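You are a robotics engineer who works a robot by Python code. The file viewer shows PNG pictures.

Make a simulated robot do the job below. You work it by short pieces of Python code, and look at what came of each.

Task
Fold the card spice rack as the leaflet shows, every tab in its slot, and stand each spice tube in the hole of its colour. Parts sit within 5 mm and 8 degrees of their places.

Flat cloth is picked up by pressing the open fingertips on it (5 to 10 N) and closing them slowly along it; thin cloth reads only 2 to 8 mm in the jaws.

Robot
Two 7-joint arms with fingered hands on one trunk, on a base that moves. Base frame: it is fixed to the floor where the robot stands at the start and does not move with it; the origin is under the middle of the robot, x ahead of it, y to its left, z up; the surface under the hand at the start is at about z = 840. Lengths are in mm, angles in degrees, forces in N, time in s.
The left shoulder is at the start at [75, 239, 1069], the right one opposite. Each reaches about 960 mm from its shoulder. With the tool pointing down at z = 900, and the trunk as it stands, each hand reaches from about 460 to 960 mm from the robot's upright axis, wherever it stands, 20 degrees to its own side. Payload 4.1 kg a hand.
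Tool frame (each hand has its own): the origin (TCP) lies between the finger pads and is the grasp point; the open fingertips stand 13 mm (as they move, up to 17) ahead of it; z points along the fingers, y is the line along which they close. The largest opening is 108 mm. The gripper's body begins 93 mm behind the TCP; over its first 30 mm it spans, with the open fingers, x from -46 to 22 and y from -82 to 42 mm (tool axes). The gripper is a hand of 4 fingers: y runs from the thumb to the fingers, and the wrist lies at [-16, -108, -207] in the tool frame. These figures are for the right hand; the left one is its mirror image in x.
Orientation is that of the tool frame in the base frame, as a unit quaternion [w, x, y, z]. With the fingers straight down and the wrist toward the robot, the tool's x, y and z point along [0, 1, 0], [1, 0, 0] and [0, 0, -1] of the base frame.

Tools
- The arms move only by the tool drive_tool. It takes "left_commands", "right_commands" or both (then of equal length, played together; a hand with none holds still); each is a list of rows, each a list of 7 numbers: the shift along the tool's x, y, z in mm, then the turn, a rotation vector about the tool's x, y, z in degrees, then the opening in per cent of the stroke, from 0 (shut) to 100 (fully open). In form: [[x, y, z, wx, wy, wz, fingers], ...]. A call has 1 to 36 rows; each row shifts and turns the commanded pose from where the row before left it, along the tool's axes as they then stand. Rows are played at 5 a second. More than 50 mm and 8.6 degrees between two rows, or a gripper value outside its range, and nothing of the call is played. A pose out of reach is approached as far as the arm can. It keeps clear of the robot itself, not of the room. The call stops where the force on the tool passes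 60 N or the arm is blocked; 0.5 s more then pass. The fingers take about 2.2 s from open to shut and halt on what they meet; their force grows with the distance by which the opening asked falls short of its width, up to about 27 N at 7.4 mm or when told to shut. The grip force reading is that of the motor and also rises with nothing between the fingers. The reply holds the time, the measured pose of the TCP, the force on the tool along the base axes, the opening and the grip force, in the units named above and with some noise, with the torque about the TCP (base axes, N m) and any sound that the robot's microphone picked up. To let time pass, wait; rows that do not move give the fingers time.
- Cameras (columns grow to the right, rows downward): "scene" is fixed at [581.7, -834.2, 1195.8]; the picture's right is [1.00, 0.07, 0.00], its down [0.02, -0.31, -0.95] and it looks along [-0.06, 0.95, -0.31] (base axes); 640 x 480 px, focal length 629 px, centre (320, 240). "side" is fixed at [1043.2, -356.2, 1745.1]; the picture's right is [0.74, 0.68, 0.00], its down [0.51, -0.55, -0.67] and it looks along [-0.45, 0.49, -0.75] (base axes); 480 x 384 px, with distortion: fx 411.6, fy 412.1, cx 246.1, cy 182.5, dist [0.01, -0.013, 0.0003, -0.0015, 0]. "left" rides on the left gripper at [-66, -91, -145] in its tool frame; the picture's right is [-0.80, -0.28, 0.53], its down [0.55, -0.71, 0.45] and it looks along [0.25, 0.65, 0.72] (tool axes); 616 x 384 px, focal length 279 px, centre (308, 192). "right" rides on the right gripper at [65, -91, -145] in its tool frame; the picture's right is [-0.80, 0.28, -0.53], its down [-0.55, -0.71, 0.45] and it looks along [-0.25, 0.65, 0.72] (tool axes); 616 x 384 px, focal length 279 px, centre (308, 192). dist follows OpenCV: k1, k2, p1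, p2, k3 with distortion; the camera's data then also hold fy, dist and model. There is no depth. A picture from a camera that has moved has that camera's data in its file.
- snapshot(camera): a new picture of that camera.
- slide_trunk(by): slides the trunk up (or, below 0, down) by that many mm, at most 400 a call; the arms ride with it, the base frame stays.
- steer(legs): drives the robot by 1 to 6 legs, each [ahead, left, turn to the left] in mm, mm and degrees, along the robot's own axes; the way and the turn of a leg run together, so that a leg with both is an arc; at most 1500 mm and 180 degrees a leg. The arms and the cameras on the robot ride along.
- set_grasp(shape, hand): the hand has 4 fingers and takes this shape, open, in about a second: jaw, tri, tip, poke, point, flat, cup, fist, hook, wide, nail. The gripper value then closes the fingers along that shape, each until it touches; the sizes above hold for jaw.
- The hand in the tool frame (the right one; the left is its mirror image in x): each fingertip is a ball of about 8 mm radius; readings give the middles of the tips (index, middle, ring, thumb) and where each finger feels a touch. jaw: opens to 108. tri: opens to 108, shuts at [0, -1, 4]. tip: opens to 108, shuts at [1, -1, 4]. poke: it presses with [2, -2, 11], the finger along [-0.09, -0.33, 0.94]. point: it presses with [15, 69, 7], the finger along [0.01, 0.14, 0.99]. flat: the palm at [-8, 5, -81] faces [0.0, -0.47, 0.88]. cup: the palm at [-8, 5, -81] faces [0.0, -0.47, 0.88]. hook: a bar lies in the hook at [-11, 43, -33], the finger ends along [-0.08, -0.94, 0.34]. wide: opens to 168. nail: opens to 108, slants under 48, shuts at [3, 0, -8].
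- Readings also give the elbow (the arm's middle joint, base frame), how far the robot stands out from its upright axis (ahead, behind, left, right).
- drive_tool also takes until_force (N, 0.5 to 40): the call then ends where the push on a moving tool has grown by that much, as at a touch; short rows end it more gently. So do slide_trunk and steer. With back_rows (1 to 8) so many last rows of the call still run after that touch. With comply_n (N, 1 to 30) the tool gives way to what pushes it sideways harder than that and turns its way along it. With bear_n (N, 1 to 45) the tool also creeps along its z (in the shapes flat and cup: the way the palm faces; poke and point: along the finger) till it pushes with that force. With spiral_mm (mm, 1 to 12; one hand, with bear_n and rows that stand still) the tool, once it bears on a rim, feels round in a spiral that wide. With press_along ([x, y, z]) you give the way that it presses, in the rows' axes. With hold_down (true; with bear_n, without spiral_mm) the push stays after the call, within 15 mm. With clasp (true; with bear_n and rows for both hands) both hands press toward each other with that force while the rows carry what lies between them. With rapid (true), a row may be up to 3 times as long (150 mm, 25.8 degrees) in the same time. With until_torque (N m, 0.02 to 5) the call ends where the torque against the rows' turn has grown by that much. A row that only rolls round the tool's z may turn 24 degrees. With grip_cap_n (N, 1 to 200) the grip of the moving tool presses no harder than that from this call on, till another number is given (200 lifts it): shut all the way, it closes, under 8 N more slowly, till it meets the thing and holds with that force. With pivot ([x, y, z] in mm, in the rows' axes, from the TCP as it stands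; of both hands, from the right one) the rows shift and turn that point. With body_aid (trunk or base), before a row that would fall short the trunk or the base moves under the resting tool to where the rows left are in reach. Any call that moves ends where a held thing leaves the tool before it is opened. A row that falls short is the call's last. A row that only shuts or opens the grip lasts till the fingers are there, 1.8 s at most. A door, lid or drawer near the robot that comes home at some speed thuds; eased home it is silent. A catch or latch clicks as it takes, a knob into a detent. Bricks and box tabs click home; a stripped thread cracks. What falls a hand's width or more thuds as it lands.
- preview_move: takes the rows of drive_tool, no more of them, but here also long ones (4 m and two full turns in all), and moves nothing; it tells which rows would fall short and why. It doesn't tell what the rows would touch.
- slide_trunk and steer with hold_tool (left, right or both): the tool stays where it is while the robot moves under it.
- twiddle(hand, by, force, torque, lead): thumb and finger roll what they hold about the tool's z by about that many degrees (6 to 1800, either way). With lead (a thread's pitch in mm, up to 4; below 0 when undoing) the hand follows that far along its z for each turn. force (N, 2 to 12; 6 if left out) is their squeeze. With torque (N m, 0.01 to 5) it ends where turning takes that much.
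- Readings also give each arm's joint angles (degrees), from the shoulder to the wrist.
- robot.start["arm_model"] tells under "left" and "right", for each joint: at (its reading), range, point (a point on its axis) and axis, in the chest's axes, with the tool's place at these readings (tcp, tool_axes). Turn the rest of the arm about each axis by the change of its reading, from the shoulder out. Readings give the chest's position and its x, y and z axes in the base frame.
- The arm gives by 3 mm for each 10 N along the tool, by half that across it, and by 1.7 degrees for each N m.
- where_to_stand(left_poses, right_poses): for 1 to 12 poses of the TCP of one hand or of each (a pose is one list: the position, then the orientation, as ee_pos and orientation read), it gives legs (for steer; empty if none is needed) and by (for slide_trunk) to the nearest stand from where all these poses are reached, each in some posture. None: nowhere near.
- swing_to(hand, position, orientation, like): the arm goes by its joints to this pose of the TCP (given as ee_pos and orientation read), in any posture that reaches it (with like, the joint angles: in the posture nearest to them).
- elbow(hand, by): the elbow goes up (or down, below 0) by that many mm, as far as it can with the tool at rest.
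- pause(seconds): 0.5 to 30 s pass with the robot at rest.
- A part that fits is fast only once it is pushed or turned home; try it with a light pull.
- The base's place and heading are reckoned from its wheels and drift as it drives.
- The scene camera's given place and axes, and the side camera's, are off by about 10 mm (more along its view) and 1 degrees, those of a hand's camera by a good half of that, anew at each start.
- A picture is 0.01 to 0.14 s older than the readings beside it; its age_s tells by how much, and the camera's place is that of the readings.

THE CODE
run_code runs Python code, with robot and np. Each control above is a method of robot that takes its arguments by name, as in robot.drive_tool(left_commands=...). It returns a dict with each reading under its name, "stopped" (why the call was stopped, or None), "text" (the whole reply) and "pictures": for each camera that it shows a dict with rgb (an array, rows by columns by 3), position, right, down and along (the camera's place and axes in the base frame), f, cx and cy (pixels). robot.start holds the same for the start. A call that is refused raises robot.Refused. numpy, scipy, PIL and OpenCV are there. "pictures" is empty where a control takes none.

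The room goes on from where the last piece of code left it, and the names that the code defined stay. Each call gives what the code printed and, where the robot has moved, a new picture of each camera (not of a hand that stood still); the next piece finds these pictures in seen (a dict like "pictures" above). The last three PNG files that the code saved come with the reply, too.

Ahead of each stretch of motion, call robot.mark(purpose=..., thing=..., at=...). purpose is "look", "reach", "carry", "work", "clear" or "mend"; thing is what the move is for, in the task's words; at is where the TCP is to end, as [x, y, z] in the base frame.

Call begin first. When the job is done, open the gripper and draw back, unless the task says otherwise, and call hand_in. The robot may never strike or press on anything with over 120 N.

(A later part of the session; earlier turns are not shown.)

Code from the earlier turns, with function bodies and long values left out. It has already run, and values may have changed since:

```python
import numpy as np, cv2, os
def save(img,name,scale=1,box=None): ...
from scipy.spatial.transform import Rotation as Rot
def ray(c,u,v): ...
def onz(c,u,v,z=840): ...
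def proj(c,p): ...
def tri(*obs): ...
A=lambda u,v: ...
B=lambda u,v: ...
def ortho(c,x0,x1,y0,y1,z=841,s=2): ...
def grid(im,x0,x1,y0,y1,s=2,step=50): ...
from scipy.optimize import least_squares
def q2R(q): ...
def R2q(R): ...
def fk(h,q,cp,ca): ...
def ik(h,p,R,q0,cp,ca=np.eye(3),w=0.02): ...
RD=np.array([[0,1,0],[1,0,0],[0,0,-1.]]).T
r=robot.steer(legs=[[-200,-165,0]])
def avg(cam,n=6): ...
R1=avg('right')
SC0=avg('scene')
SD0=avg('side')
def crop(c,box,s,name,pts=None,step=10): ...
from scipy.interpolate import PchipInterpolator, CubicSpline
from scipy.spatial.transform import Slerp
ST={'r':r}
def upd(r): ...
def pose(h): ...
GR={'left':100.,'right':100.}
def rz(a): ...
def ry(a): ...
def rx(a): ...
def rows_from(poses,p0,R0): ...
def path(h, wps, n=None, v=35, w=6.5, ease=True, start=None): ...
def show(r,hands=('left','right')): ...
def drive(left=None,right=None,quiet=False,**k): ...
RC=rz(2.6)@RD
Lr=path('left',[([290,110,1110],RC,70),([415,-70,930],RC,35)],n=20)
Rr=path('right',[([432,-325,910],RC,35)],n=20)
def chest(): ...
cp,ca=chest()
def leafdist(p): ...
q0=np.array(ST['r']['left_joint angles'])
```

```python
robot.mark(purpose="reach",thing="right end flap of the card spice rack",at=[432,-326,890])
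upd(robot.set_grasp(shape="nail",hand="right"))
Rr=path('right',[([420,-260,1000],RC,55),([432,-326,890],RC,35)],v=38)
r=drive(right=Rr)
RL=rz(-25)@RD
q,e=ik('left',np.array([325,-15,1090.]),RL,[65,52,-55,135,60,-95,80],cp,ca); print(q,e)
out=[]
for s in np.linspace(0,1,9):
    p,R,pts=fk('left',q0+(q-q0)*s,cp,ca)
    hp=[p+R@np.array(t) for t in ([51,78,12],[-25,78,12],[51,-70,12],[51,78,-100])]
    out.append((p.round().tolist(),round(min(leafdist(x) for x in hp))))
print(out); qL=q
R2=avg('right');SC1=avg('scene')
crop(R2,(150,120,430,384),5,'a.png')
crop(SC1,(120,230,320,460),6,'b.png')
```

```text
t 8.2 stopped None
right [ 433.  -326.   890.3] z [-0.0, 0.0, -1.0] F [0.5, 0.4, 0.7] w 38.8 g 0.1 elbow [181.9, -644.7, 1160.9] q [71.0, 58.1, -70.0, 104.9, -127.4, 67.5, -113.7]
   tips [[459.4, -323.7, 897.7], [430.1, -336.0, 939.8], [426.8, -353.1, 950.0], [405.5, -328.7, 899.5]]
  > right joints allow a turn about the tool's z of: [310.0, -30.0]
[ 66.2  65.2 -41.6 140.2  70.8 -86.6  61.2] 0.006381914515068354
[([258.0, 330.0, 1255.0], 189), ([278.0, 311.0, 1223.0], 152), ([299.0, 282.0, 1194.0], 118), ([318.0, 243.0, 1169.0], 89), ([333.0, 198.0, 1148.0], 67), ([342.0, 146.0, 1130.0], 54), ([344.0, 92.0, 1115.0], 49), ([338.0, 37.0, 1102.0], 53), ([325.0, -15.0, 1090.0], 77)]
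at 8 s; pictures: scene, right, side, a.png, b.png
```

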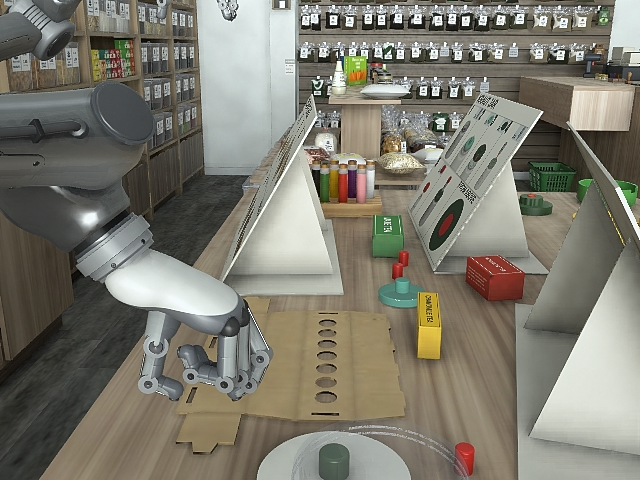

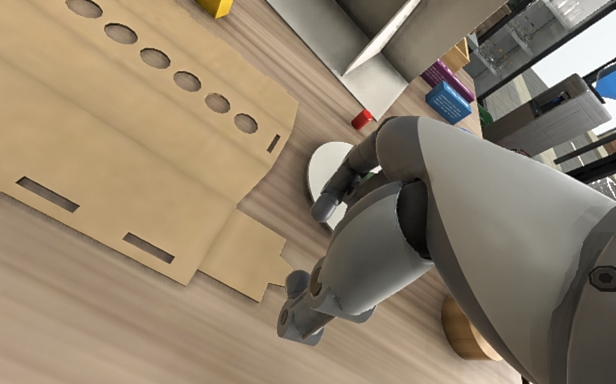

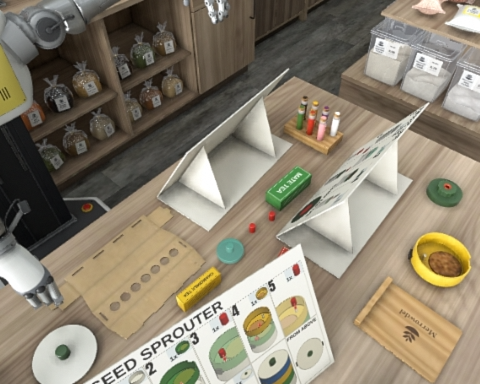

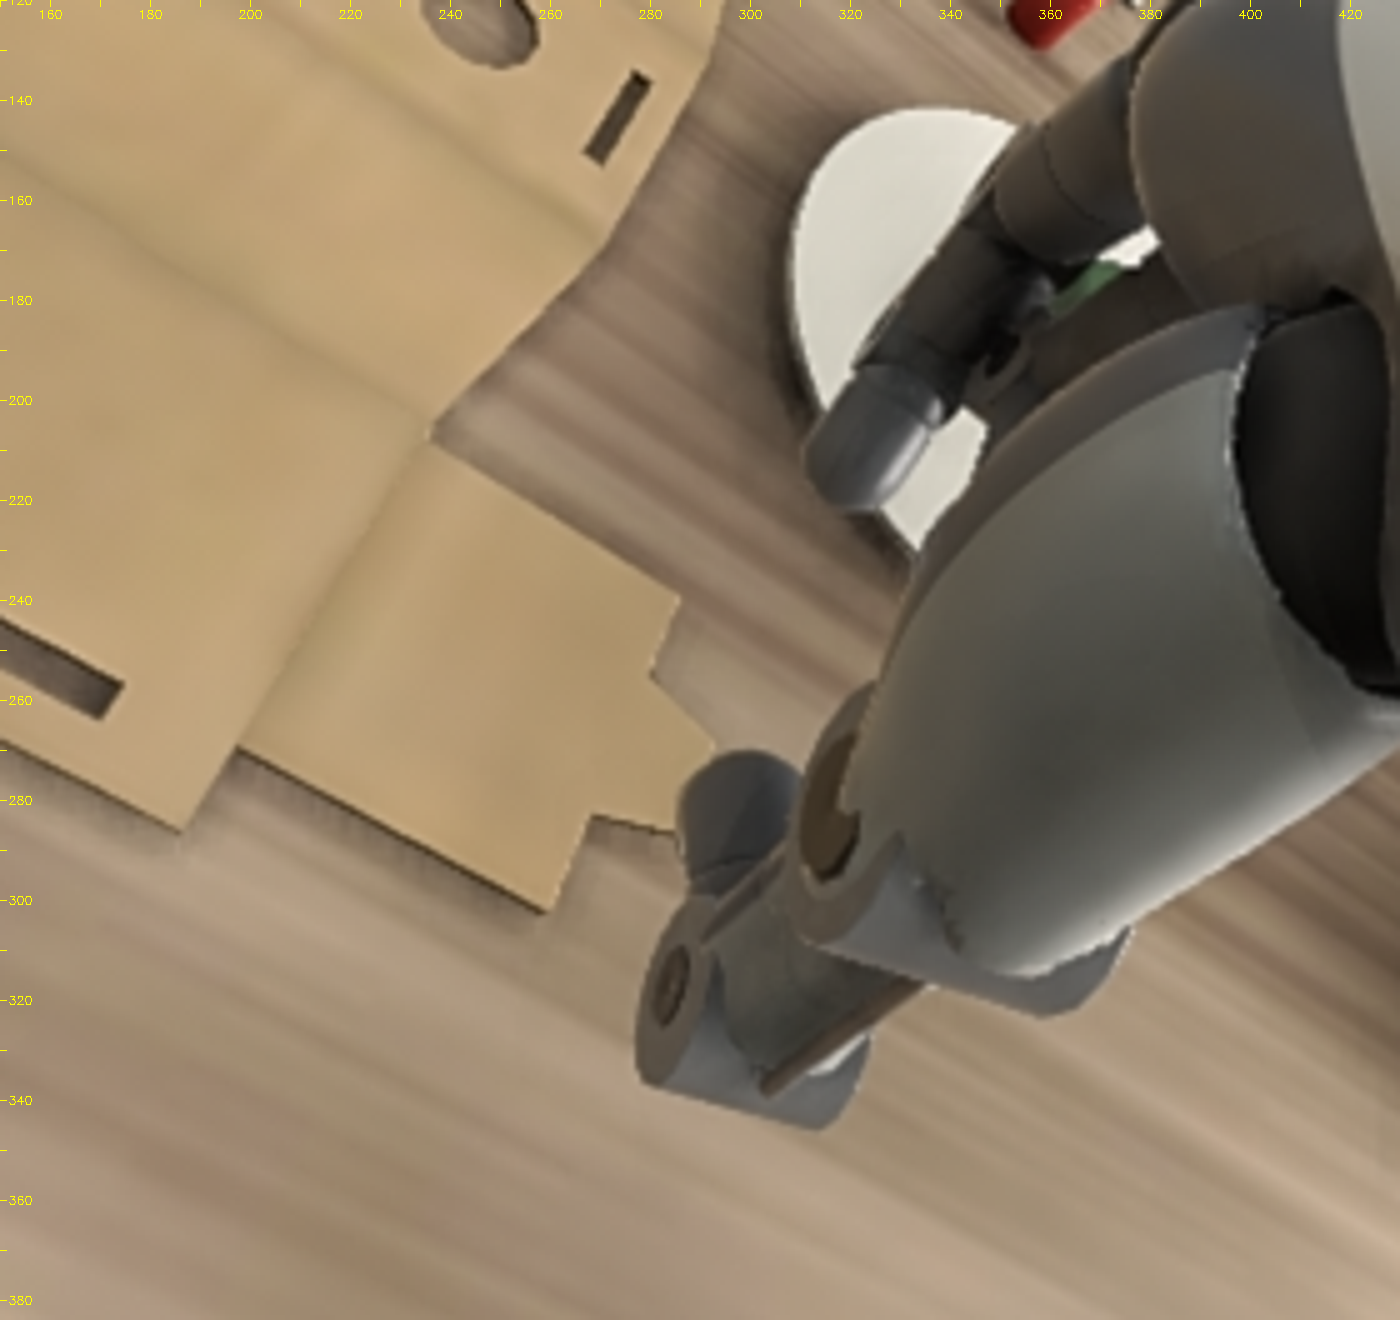

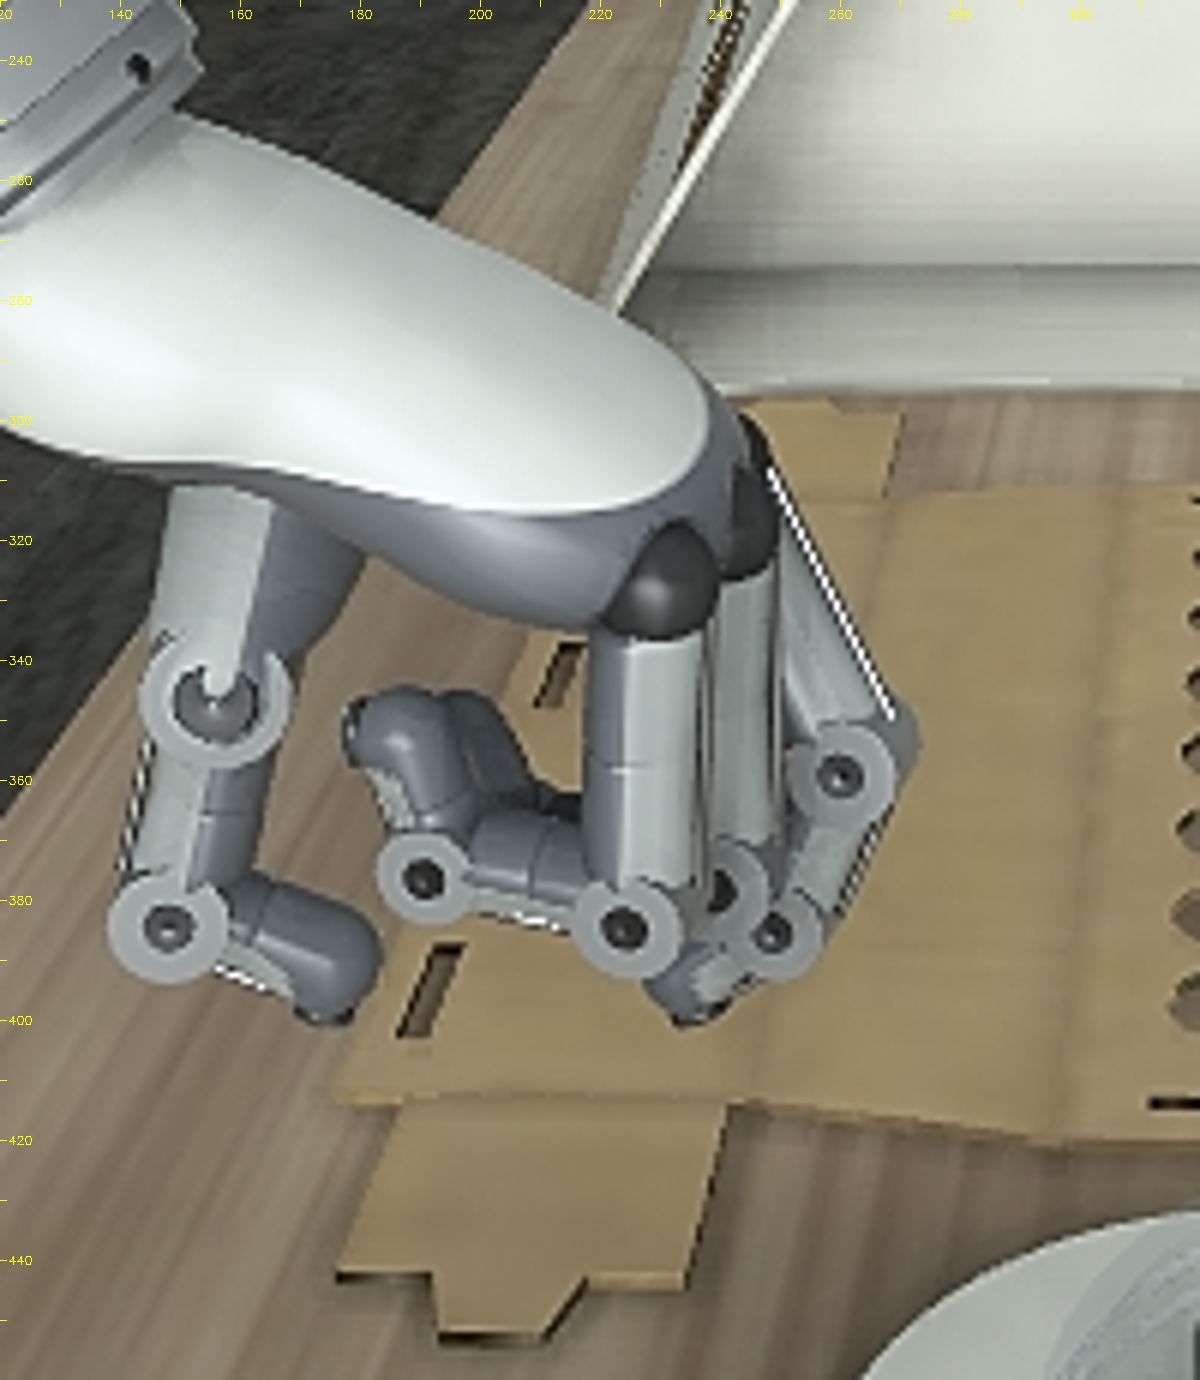

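```python
def tag(c,h=None):
    c['hand']=h
    if h: c['tp'],c['tR']=pose(h)
    return c
OB={}
OB['SC0']=dict(bR=(175.2,412.2),fRrn=(186.8,412.8),fRsn=(176.0,441.8),tRrn=(191.9,442.0),tRtn=(193.2,452.0),tRtf=(210,452),tRrf=(217.6,442.7),fRsf=(234,443),fRrf=(241,413.7),
 h1=(327.5,323),h2=(327.3,333),h3=(327.2,344),h4=(326.8,355.7),h5=(326.5,368.5),h6=(326.2,382.3),h7=(326,397.2),sL=(328.2,313.5),sR=(325.2,414),s1=(221.8,321.7),s2=(213.2,342.5),s3=(203.3,366.6),s4=(191.8,395),
 bL=(218.7,312),fLsf=(270.2,299),fLsn=(232.5,298.8),fLrf=(267.3,313),cR=(404.8,415.7),cL=(385.8,314.3))
OB['R1']=dict(h1=(212.2,225.3),h2=(228.3,234),h3=(243.7,242.3),h4=(258.8,250.3),h5=(273.2,258),h6=(287.3,265.5),h7=(300.7,272.5),sL=(195,216.2),s1=(164.7,308.3),s2=(205.3,325.2),s3=(242.5,340.7),bL=(137.7,306.7),
 fLrn=(143,297.3),fLsn=(106.7,281.3),tLrn=(114,270.8),tLtn=(110.7,265.7),tLtf=(118,255.2),tLrf=(126.3,254.7),fLsf=(132.7,245.7),fLrf=(166.7,261),cL=(216.7,182.3),fRsn=(318.7,369.5),tRrn=(320.3,360.5),tRtn=(328.3,360),tRtf=(330,350.3))
OB['R2']=dict(bR=(186.2,286.2),fRrn=(197.2,268.8),fRsn=(259.4,301.8),tRrn=(268.4,282.8),tRtf=(293.2,269.2),tRrf=(280,255),fRsf=(286.2,239.4),fRrf=(235.8,207.6),sR=(273.4,143.6),h7=(246,123.5),h6=(217.5,103),h5=(187,81.5),h4=(155,58),h3=(121,33),s4=(148.5,248),s3=(48,194))
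b=lambda u,v:(20+u/4,160+v/4)
OB['SD0']=dict(bR=b(180,480),bL=b(497,222),cR=b(428,714),cL=b(741,404),h7=b(379,585),h6=b(421,547),h5=b(462,509),h4=b(503,471),h3=b(541,437),h2=b(578,403),h1=b(615,370),sR=b(335,626),sL=b(651,337),s4=b(231,446),s3=b(313,378),s2=b(392,314),s1=b(466,254))
CAMS={'SC0':(SC0,'scene'),'R1':(R1,'right'),'R2':(R2,'right'),'SD0':(SD0,'side')}
FIX=[('SC0',[459.4,-323.7,897.7],(235,393)),('SC0',[405.5,-328.7,899.5],(175,391)),('R2',[459.4,-323.7,897.7],(322.5,211)),('R2',[405.5,-328.7,899.5],(298.5,282))]
def corr(c,d):
    c=dict(c);M=np.array([c['right'],c['down'],c['along']]).T
    M2=M@Rot.from_rotvec(np.radians(d[3:6])).as_matrix()
    c['position']=np.array(c['position'])+M@d[:3];c['right'],c['down'],c['along']=M2.T
    return c
def BA(zprior=(842.5,3)):
    names=sorted({k for o in OB.values() for k in o}); cn=['scene','side','right','left']; vn=list(CAMS)
    x0=[]
    for k in names:
        v=[v for v in ('R2','R1','SC0','SD0')+tuple(OB) if k in OB[v]][0]; x0+=list(onz(CAMS[v][0],*OB[v][k],842)[:2])
    n=len(x0); x0=np.r_[x0,842,np.zeros(24),np.zeros(6*len(vn))]
    def cam(x,v):
        c,t=CAMS[v];i=cn.index(t);c=corr(c,x[n+1+6*i:n+7+6*i])
        j=vn.index(v)
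        return corr(c,x[n+25+6*j:n+31+6*j]) if t in('left','right') else c
    def f(x):
        res=[];pts=dict(zip(names,np.c_[x[:n].reshape(-1,2),np.full(n//2,x[n])]))
        for v,o in OB.items():
            res+=list(((proj(cam(x,v),[pts[k] for k in o])-np.array(list(o.values())))/0.5).ravel())
        for v,p,uv in FIX: res+=list((proj(cam(x,v),p)[0]-uv)/1.2)
        res+=list(x[n+1:n+25]/np.array([8,8,15,.8,.8,.8]*2+[4,4,6,.45,.45,.45]*2))
        res+=list(x[n+25:]/np.array([.4,.4,.4,.08,.08,.08]*len(vn)))
        res.append((x[n]-zprior[0])/zprior[1])
        return np.array(res)
    s=least_squares(f,x0,loss='soft_l1');x=s.x
    pts=dict(zip(names,np.c_[x[:n].reshape(-1,2),np.full(n//2,x[n])]))
    D={t:x[n+1+6*i:n+7+6*i] for i,t in enumerate(cn)}
    for v,o in OB.items():
        e=proj(cam(x,v),[pts[k] for k in o])-np.array(list(o.values()));print(v,'rms',np.sqrt((e**2).mean()).round(2))
    for v,p,uv in FIX: print('fix',v,proj(cam(x,v),p)[0]-uv)
    return pts,D
PT,DC=BA()
for k,v in DC.items(): print(k,np.round(v,2).tolist())
uy=(PT['s1']-PT['s4'])+(PT['sL']-PT['sR'])+(PT['bL']-PT['bR']);uy/=np.linalg.norm(uy);ux=np.array([uy[1],-uy[0],0]);print('yaw',np.degrees(np.arctan2(ux[1],ux[0])))
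O=(PT['bL']+PT['bR'])/2
for k,v in PT.items(): print(k,v,np.round([(v-O)@ux,(v-O)@uy],1))
```

```text
SC0 rms 0.19
R1 rms 0.16
R2 rms 0.15
SD0 rms 0.41
fix SC0 [ 0.5 -1.2]
fix SC0 [ 0.4 -0.2]
fix R2 [-3.2 -0. ]
fix R2 [1.7 0.8]
scene [-13.29, -4.7, 11.08, 0.81, 0.1, -0.17]
side [2.03, 1.65, 3.5, 0.05, 0.54, 0.81]
right [3.54, -3.57, -6.92, -0.86, 0.08, -0.22]
left [-0.0, 0.0, 0.0, -0.0, -0.0, -0.0]
yaw 2.400279067700995
bL [376.7 -30.5 845.8] [ -0.2 124.7]
bR [ 387.4 -279.6  845.8] [   0.2 -124.7]
cL [607.4 -20.7 845.8] [230.7 124.7]
cR [ 617.8 -269.4  845.8] [ 230.7 -124.2]
fLrf [444.2 -27.9 845.8] [ 67.4 124.4]
fLrn [388.7 -29.5 845.8] [ 11.9 125.1]
fLsf [441.2  22.6 845.8] [ 66.5 175. ]
fLsn [387.   19.4 845.8] [ 12.2 174.1]
fRrf [ 454.6 -277.8  845.8] [  67.3 -125.7]
fRrn [ 399.7 -279.3  845.8] [  12.5 -125. ]
fRsf [ 456.7 -326.7  845.8] [  67.4 -174.7]
fRsn [ 402.4 -328.4  845.8] [  13.1 -174.1]
h1 [529.2 -55.6 845.8] [151.2  93.1]
h2 [530.4 -86.6 845.8] [151.1  62.1]
h3 [ 532.  -117.5  845.8] [151.4  31.2]
h4 [ 533.1 -148.3  845.8] [151.2   0.3]
h5 [ 534.3 -179.4  845.8] [151.  -30.7]
h6 [ 535.8 -210.3  845.8] [151.3 -61.7]
h7 [ 537.2 -241.2  845.8] [151.4 -92.6]
s1 [387.9 -61.7 845.8] [ 9.7 93. ]
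s2 [ 390.4 -123.4  845.8] [ 9.7 31.2]
s3 [ 393.2 -185.4  845.8] [  9.9 -30.9]
s4 [ 395.7 -246.9  845.8] [  9.8 -92.3]
sL [528.2 -24.  845.8] [151.5 124.8]
sR [ 538.3 -272.9  845.8] [ 151.1 -124.3]
tLrf [426.9  21.7 845.8] [ 52.2 174.7]
tLrn [402.2  20.9 845.8] [ 27.5 174.9]
tLtf [421.6  29.7 845.8] [ 47.2 182.9]
tLtn [406.   28.3 845.8] [ 31.6 182.1]
tRrf [ 441.5 -327.5  845.8] [  52.2 -174.8]
tRrn [ 417.3 -328.3  845.8] [  27.9 -174.6]
tRtf [ 437.7 -342.5  845.8] [  47.8 -189.7]
tRtn [ 422.6 -343.   845.8] [  32.6 -189.5]
at 8 s; pictures: none, as the robot has not moved
```

```python
CARD={'O':O.copy(),'yaw':2.4}
def cw(u,v,z=0):
    R=rz(CARD['yaw']);return np.array([CARD['O'][0],CARD['O'][1],0])+R@np.array([u,v,0])+np.array([0,0,z])
robot.mark(purpose="reach",thing="base of the card spice rack",at=cw(40,75,845).tolist())
upd(robot.set_grasp(shape="nail",hand="left"))
r=upd(robot.swing_to(hand="left",position=[325,-15,1090],orientation=R2q(RL),like=[float(x) for x in qL]));show(r,['left'])
Lr=path('left',[(cw(30,80,930),rz(-30)@RD,40),(cw(40,75,862),rz(-32)@RD,35)],v=32)
pv=robot.preview_move(left_commands=Lr)['text'];print(pv)
if 'every row' in pv:
    r=drive(left=Lr)
```

```text
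t 12.3 stopped None
left [ 325.7  -14.6 1090.5] z [-0.0, 0.0, -1.0] F [-0.2, 0.5, 0.1] w 101.1 g 0.1 elbow [147.5, 354.0, 1176.1] q [65.5, 64.5, -40.8, 140.9, 70.5, -87.9, 61.6]
   tips [[380.8, -41.0, 1087.1], [327.0, -4.0, 1142.3], [331.4, 12.8, 1149.7], [273.0, 16.9, 1089.2]]
every row is in reach
left fingertips at the last pose, as now bent (base frame): [[471.0, -113.0, 860.0], [421.0, -69.0, 913.0], [427.0, -53.0, 921.0], [371.0, -41.0, 860.0]]
t 15.1 stopped None
left [419.5 -81.5 863.8] z [0.0, -0.01, -1.0] F [0.0, 0.6, 0.4] w 36.4 g 0.1 elbow [163.0, 284.0, 1025.9] q [50.3, 45.3, -59.3, 117.5, 39.7, -68.9, 47.4]
   tips [[438.6, -94.3, 873.2], [421.4, -70.4, 916.8], [426.4, -53.8, 924.7], [397.5, -67.1, 872.8]]
  > left joints allow a turn about the tool's z of: [210.0, -120.0]
at 15 s; pictures: scene, left, side
```

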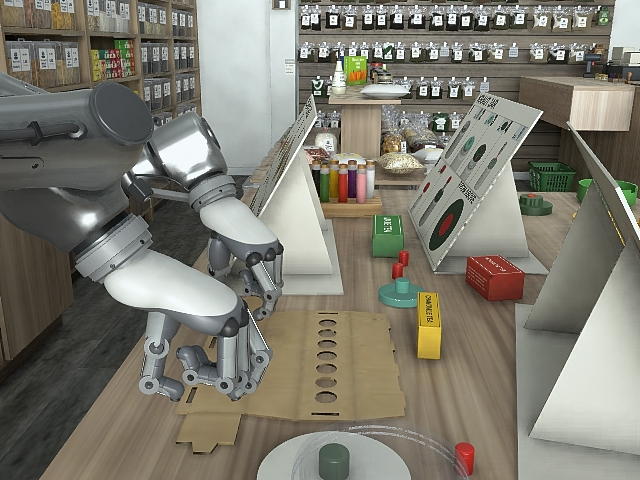

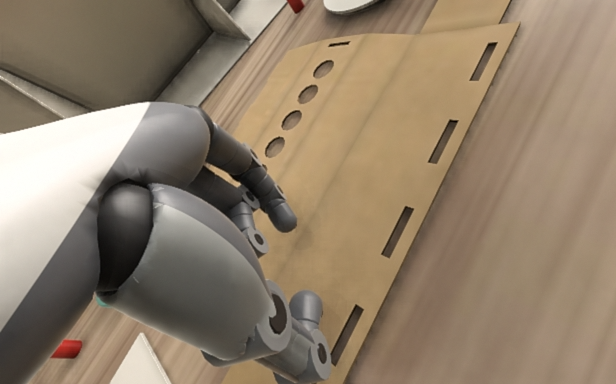

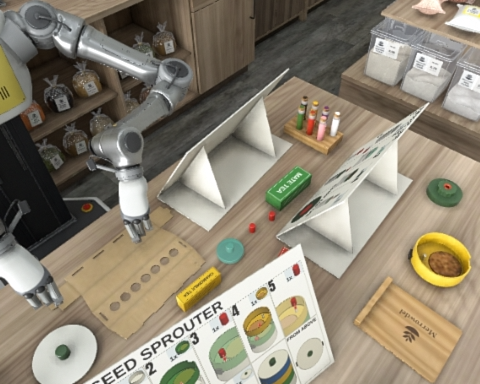

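```python
L2=tag(avg('left'),'left'); L2tips=[pose('left')[0]+pose('left')[1]@np.array(t) for t in ST['r']['left_fingertips']]
crop(L2,(250,10,530,384),4,'a.png')
robot.mark(purpose="work",thing="hold down the base of the card spice rack",at=cw(40,75,842).tolist())
r=drive(left=[[0,0,4,0,0,0,35]]*4+[[0,0,2,0,0,0,35]]*8,until_force=2.5)
r=drive(left=[[0,0,0,0,0,0,35]]*4,bear_n=8,hold_down=True)
```

```text
t 17.1 stopped stopped in row 8 (left hand): the force on the tool changed by as much as was asked; the commanded pose now lies on the row's line, as far along as the tool got
left [417.5 -80.9 844.4] z [0.0, -0.01, -1.0] F [-0.7, 0.5, 0.7] w 38.5 g 0.0 elbow [158.1, 285.3, 1016.2] q [49.2, 45.1, -60.7, 116.3, 38.2, -66.8, 47.0]
   tips [[438.7, -95.7, 852.7], [419.6, -69.6, 895.4], [425.6, -53.1, 904.1], [394.7, -65.4, 852.6]]
  > left_touch: [[-5.1, 23.8, 0.9], -, -, -]
  > left joints allow a turn about the tool's z of: [210.0, -120.0]
  > stopped in row 8 (left hand): the force on the tool changed by as much as was asked; the commanded pose now lies on the row's line, as far along as the tool got
t 18.4 stopped None
left [420.  -81.1 843.1] z [0.01, -0.01, -1.0] F [-1.7, 0.6, 10.1] w 36.7 g 0.0 elbow [158.0, 281.1, 1012.7] q [49.2, 44.9, -60.6, 115.8, 38.1, -66.4, 46.8]
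   tips [[441.1, -95.8, 851.6], [421.8, -69.7, 894.1], [427.7, -53.1, 902.8], [397.2, -65.6, 851.1]]
  > left_mean force: [-1.11, 0.94, 7.49]
  > left_still pressing with: 8
  > left_touch: [[-4.2, 22.3, 0.2], -, -, [-4.4, -24.0, 0.7]]
  > right_mean force: [0.04, -0.06, -0.25]
  > left joints allow a turn about the tool's z of: [210.0, -70.0]
at 18 s; pictures: scene, left, side, a.png
```

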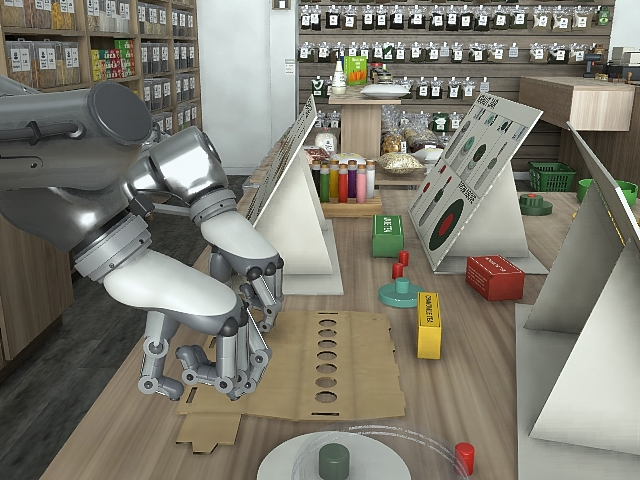

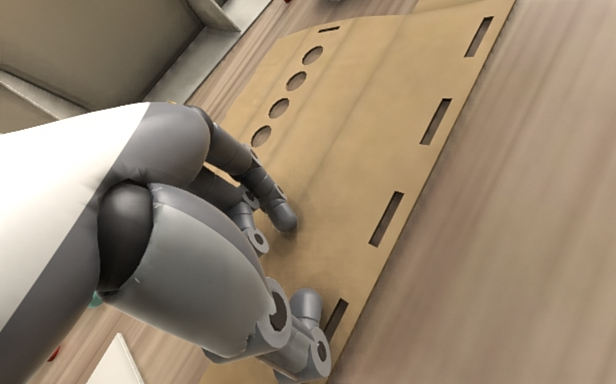

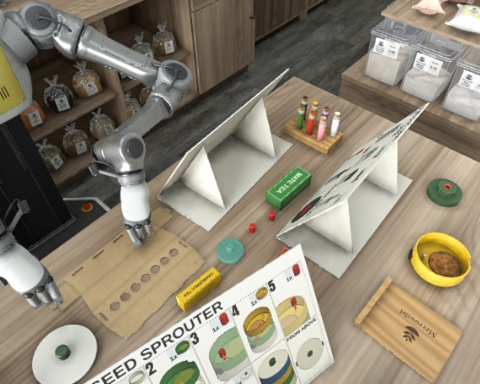

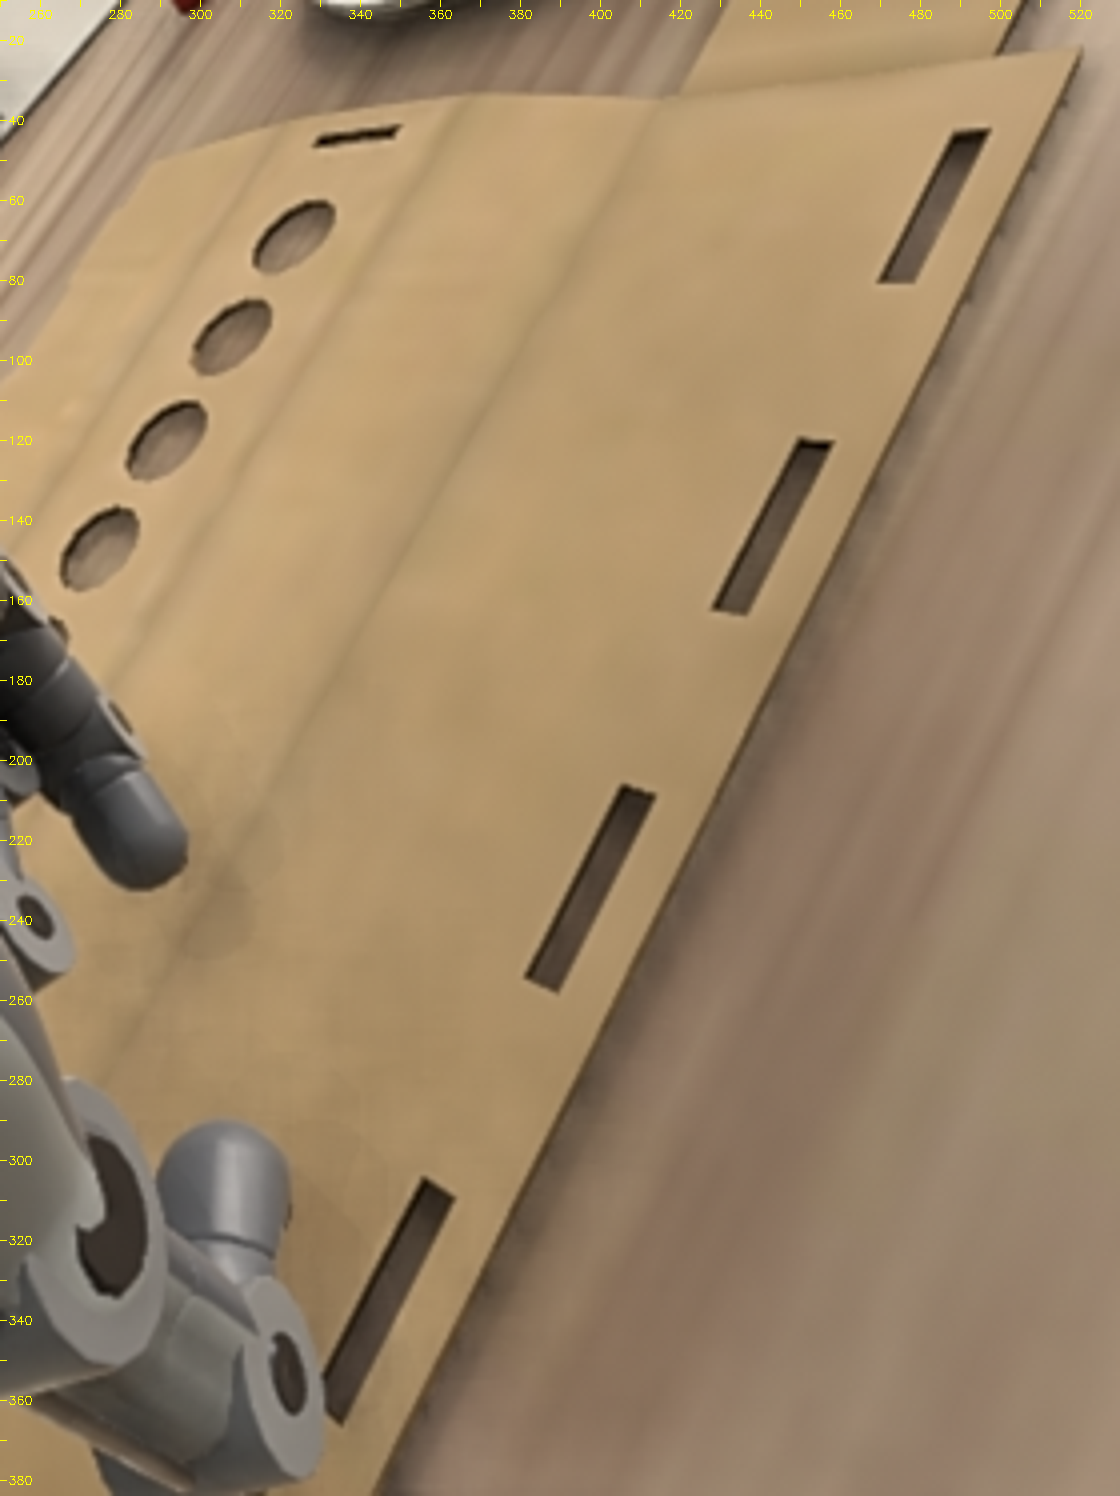

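```python
OB['L2']=dict(sR=(339.25,44),h7=(323.5,69.25),h6=(307.75,94.25),h5=(291.5,120),h4=(275,147.25),s4=(483.5,61),s3=(443.2,141),s2=(397.8,231.3),s1=(346,334.3),bR=(519.8,21.5),cR=(288.3,50.5))
CAMS['L2']=(L2,'left')
FIX+= [('L2',L2tips[0],(285.3,220.8)),('L2',L2tips[3],(306,305.8))]
PT,DC=BA((842.5,0.3))
for k,v in DC.items(): print(k,np.round(v,2).tolist())
uy=(PT['s1']-PT['s4'])+(PT['sL']-PT['sR'])+(PT['bL']-PT['bR']);uy/=np.linalg.norm(uy);ux=np.array([uy[1],-uy[0],0]);print('yaw',np.degrees(np.arctan2(ux[1],ux[0])))
O=(PT['bL']+PT['bR'])/2
for k,v in PT.items(): print(k,v,np.round([(v-O)@ux,(v-O)@uy],1))
print(ST['r']['right_fingertips'])
```

```text
SC0 rms 0.2
R1 rms 0.17
R2 rms 0.17
SD0 rms 0.41
L2 rms 0.15
fix SC0 [-0.  -4.3]
fix SC0 [-0.2 -3.5]
fix R2 [-0.9 -1. ]
fix R2 [3.6 0.5]
fix L2 [-0.3  2. ]
fix L2 [ 0.7 -1.6]
scene [-10.25, -1.53, 12.88, 0.84, -0.2, -0.28]
side [2.53, 1.55, 6.52, 0.04, 0.44, 0.51]
right [2.88, -2.52, -4.62, -0.85, -0.18, -0.52]
left [2.37, -1.01, 22.23, 0.21, 0.08, 0.4]
yaw 2.7381910649769936
bL [375.4 -30.8 842.7] [ -0.2 124.6]
bR [ 387.7 -279.8  842.7] [   0.2 -124.6]
cL [605.9 -19.7 842.7] [230.5 124.7]
cR [ 617.8 -268.5  842.7] [ 230.5 -124.4]
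fLrf [442.9 -27.9 842.7] [ 67.4 124.3]
fLrn [387.5 -29.7 842.7] [ 11.9 125.1]
fLsf [439.6  22.7 842.7] [ 66.5 175. ]
fLsn [385.5  19.2 842.7] [ 12.2 174.1]
fRrf [ 454.7 -277.7  842.7] [  67.2 -125.8]
fRrn [ 399.9 -279.6  842.7] [  12.4 -125.1]
fRsf [ 457.1 -326.7  842.7] [  67.3 -174.8]
fRsn [ 402.9 -328.8  842.7] [  13.  -174.3]
h1 [528.  -55.1 842.7] [151.   93.1]
h2 [529.4 -86.  842.7] [151.   62.1]
h3 [ 531.1 -116.9  842.7] [151.2  31.2]
h4 [ 532.3 -147.8  842.7] [150.9   0.3]
h5 [ 533.8 -178.8  842.7] [150.9 -30.7]
h6 [ 535.5 -209.7  842.7] [151.1 -61.7]
h7 [ 537.  -240.5  842.7] [151.2 -92.6]
s1 [386.7 -62.  842.7] [ 9.6 92.9]
s2 [ 389.7 -123.8  842.7] [ 9.6 31.1]
s3 [ 392.8 -185.6  842.7] [  9.8 -30.8]
s4 [ 395.6 -247.2  842.7] [  9.7 -92.5]
sL [526.8 -23.4 842.7] [151.3 124.8]
sR [ 538.2 -272.5  842.7] [ 150.9 -124.5]
tLrf [425.3  21.7 842.7] [ 52.2 174.7]
tLrn [400.7  20.8 842.7] [ 27.5 175. ]
tLtf [420.   29.7 842.7] [ 47.2 182.9]
tLtn [404.4  28.2 842.7] [ 31.5 182.1]
tRrf [ 442.  -327.6  842.7] [  52.1 -175. ]
tRrn [ 417.8 -328.6  842.7] [  27.9 -174.8]
tRtf [ 438.3 -342.7  842.7] [  47.7 -189.9]
tRtn [ 423.1 -343.1  842.7] [  32.5 -189.6]
[[1.3, 26.5, -8.0], [-9.8, -4.6, -51.3], [-26.5, -8.2, -59.2], [-0.4, -26.3, -8.8]]
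at 18 s; pictures: none, as the robot has not moved
```

```python
CARD={'O':O.copy(),'yaw':2.65}
RC=rz(2.65)@RD
robot.mark(purpose="reach",thing="tab of the right end flap",at=cw(40,-182.5,841).tolist())
Rr=path('right',[(cw(40,-183,865),RC,33),(cw(40,-183,849),RC,33)],v=12)
r=drive(right=Rr)
c=avg('right',3);crop(c,(230,170,380,320),7,'a.png')
c=avg('scene',3);crop(c,(140,380,290,470),8,'b.png')
```

```text
t 20.6 stopped None
right [ 429.1 -336.9  850.2] z [0.0, 0.0, -1.0] F [1.5, 0.3, 0.2] w 36.1 g 0.1 elbow [176.5, -647.3, 1135.9] q [66.2, 57.4, -70.1, 104.3, -132.0, 65.0, -113.1]
   tips [[455.4, -335.2, 858.0], [424.9, -347.1, 901.5], [422.0, -364.0, 909.3], [403.6, -339.5, 859.3]]
  > left_still pressing with: 8
  > left_touch: [[-3.8, 23.2, 1.1], -, -, [-3.8, -22.9, 1.2]]
  > right joints allow a turn about the tool's z of: [310.0, -30.0]
at 21 s; pictures: scene, right, side, a.png, b.png
```

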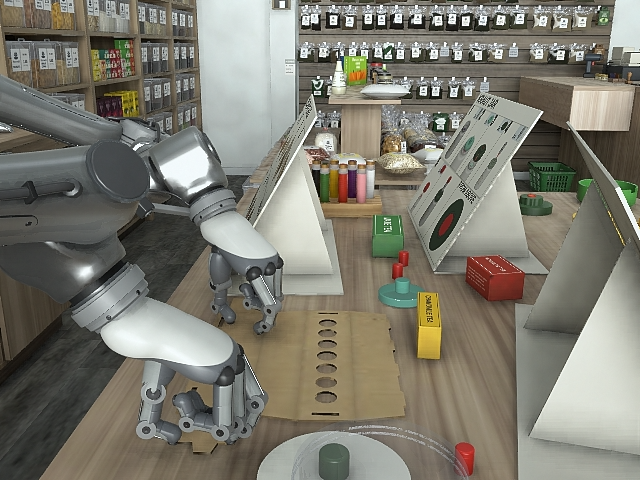

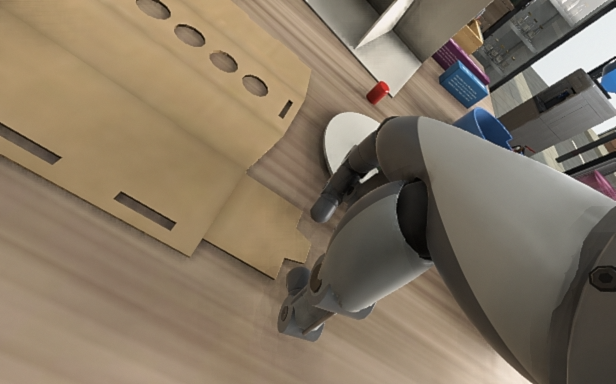

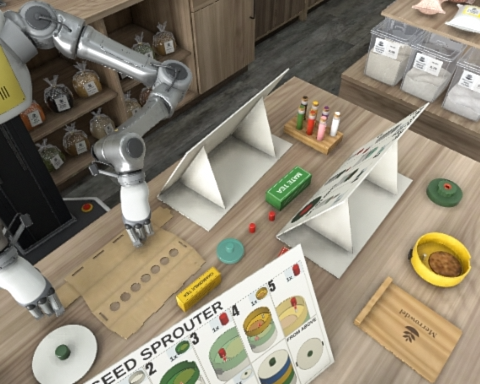

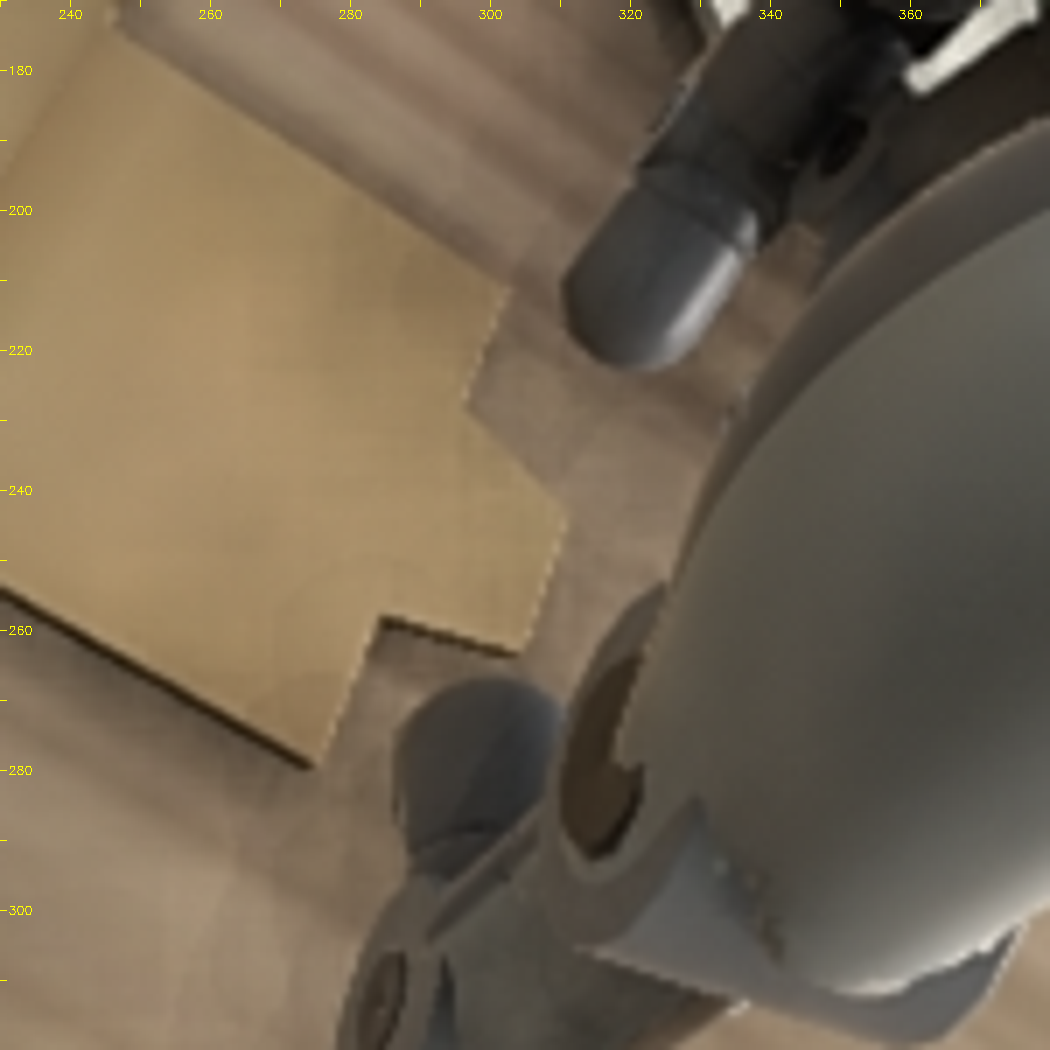

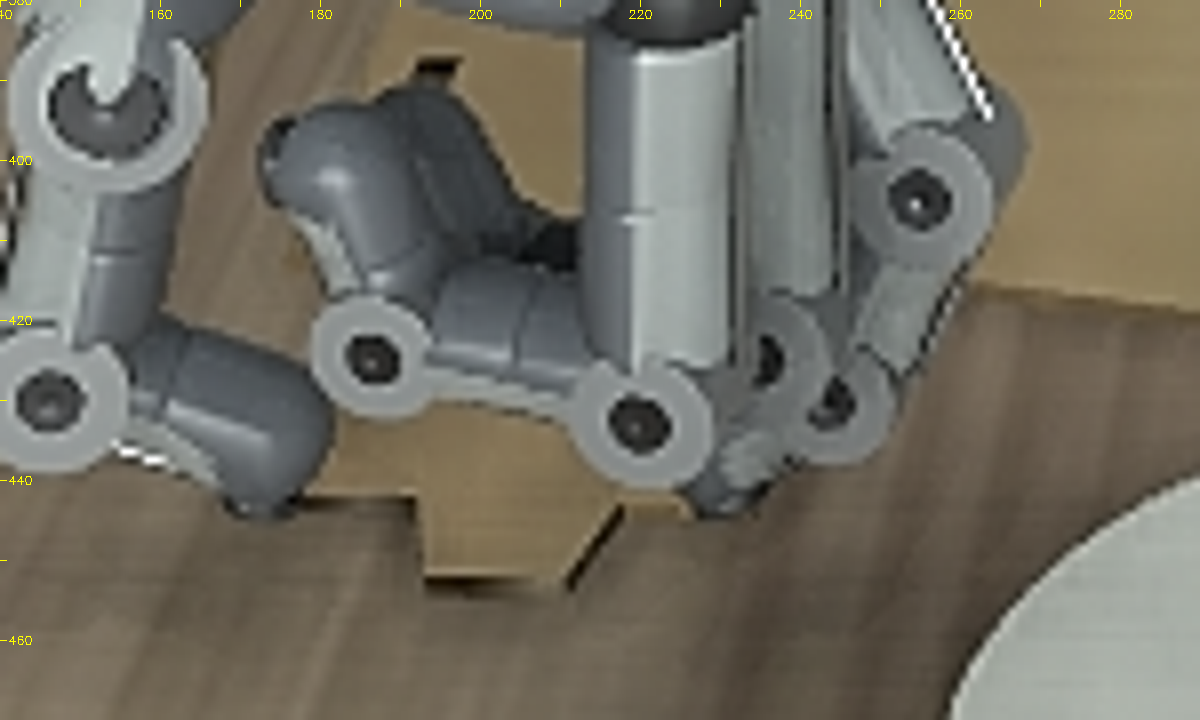

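```python
r=drive(right=[[1.8,0,3,0,0,0,33],[0,0,3,0,0,0,33]]+[[0,0,1.5,0,0,0,33]]*6,until_force=2.5)
robot.mark(purpose="work",thing="fold up the right end flap",at=cw(40,-182.5,841).tolist())
r=drive(right=[[0,0,0,0,0,0,33]]*2+[[0,0,0,0,0,0,0]]*8,bear_n=3,grip_cap_n=5)
c=avg('right',3);crop(c,(230,170,380,320),7,'a.png')
c=avg('scene',3);crop(c,(140,380,290,470),8,'b.png')
```

```text
t 22.4 stopped stopped in row 6 (right hand): the force on the tool changed by as much as was asked; the commanded pose now lies on the row's line, as far along as the tool got
right [ 430.1 -335.6  840.7] z [0.0, 0.0, -1.0] F [-0.1, 0.0, -0.3] w 36.0 g 0.0 elbow [177.2, -646.3, 1133.6] q [65.7, 56.7, -70.5, 103.9, -133.0, 64.7, -112.6]
   tips [[456.4, -333.9, 848.5], [425.9, -345.8, 892.0], [423.0, -362.7, 899.8], [404.6, -338.2, 849.8]]
  > left_still pressing with: 8
  > left_touch: [[-3.8, 25.2, 1.2], -, -, [-3.1, -25.2, 0.0]]
  > right joints allow a turn about the tool's z of: [310.0, -30.0]
  > stopped in row 6 (right hand): the force on the tool changed by as much as was asked; the commanded pose now lies on the row's line, as far along as the tool got
t 24.9 stopped None
right [ 429.8 -334.3  841.6] z [0.0, 0.0, -1.0] F [0.7, -2.8, 2.8] w 14.0 g 4.2 elbow [177.4, -641.9, 1132.5] q [65.7, 56.6, -70.5, 103.7, -133.0, 64.7, -112.7]
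   tips [[445.0, -331.0, 849.2], [425.0, -343.9, 899.5], [424.2, -361.3, 906.4], [413.6, -334.4, 850.2]]
  > left_mean force: [-1.41, 0.83, 7.63]
  > left_still pressing with: 8
  > left_touch: [[-3.6, 25.4, 1.5], -, -, [-4.2, -23.5, 0.7]]
  > right_mean force: [0.65, -1.29, 3.34]
  > right_touch: [[5.2, 12.4, -1.1], -, -, [6.2, -12.0, -0.2]]
  > right joints allow a turn about the tool's z of: [310.0, -30.0]
at 25 s; pictures: scene, right, side, a.png, b.png
```

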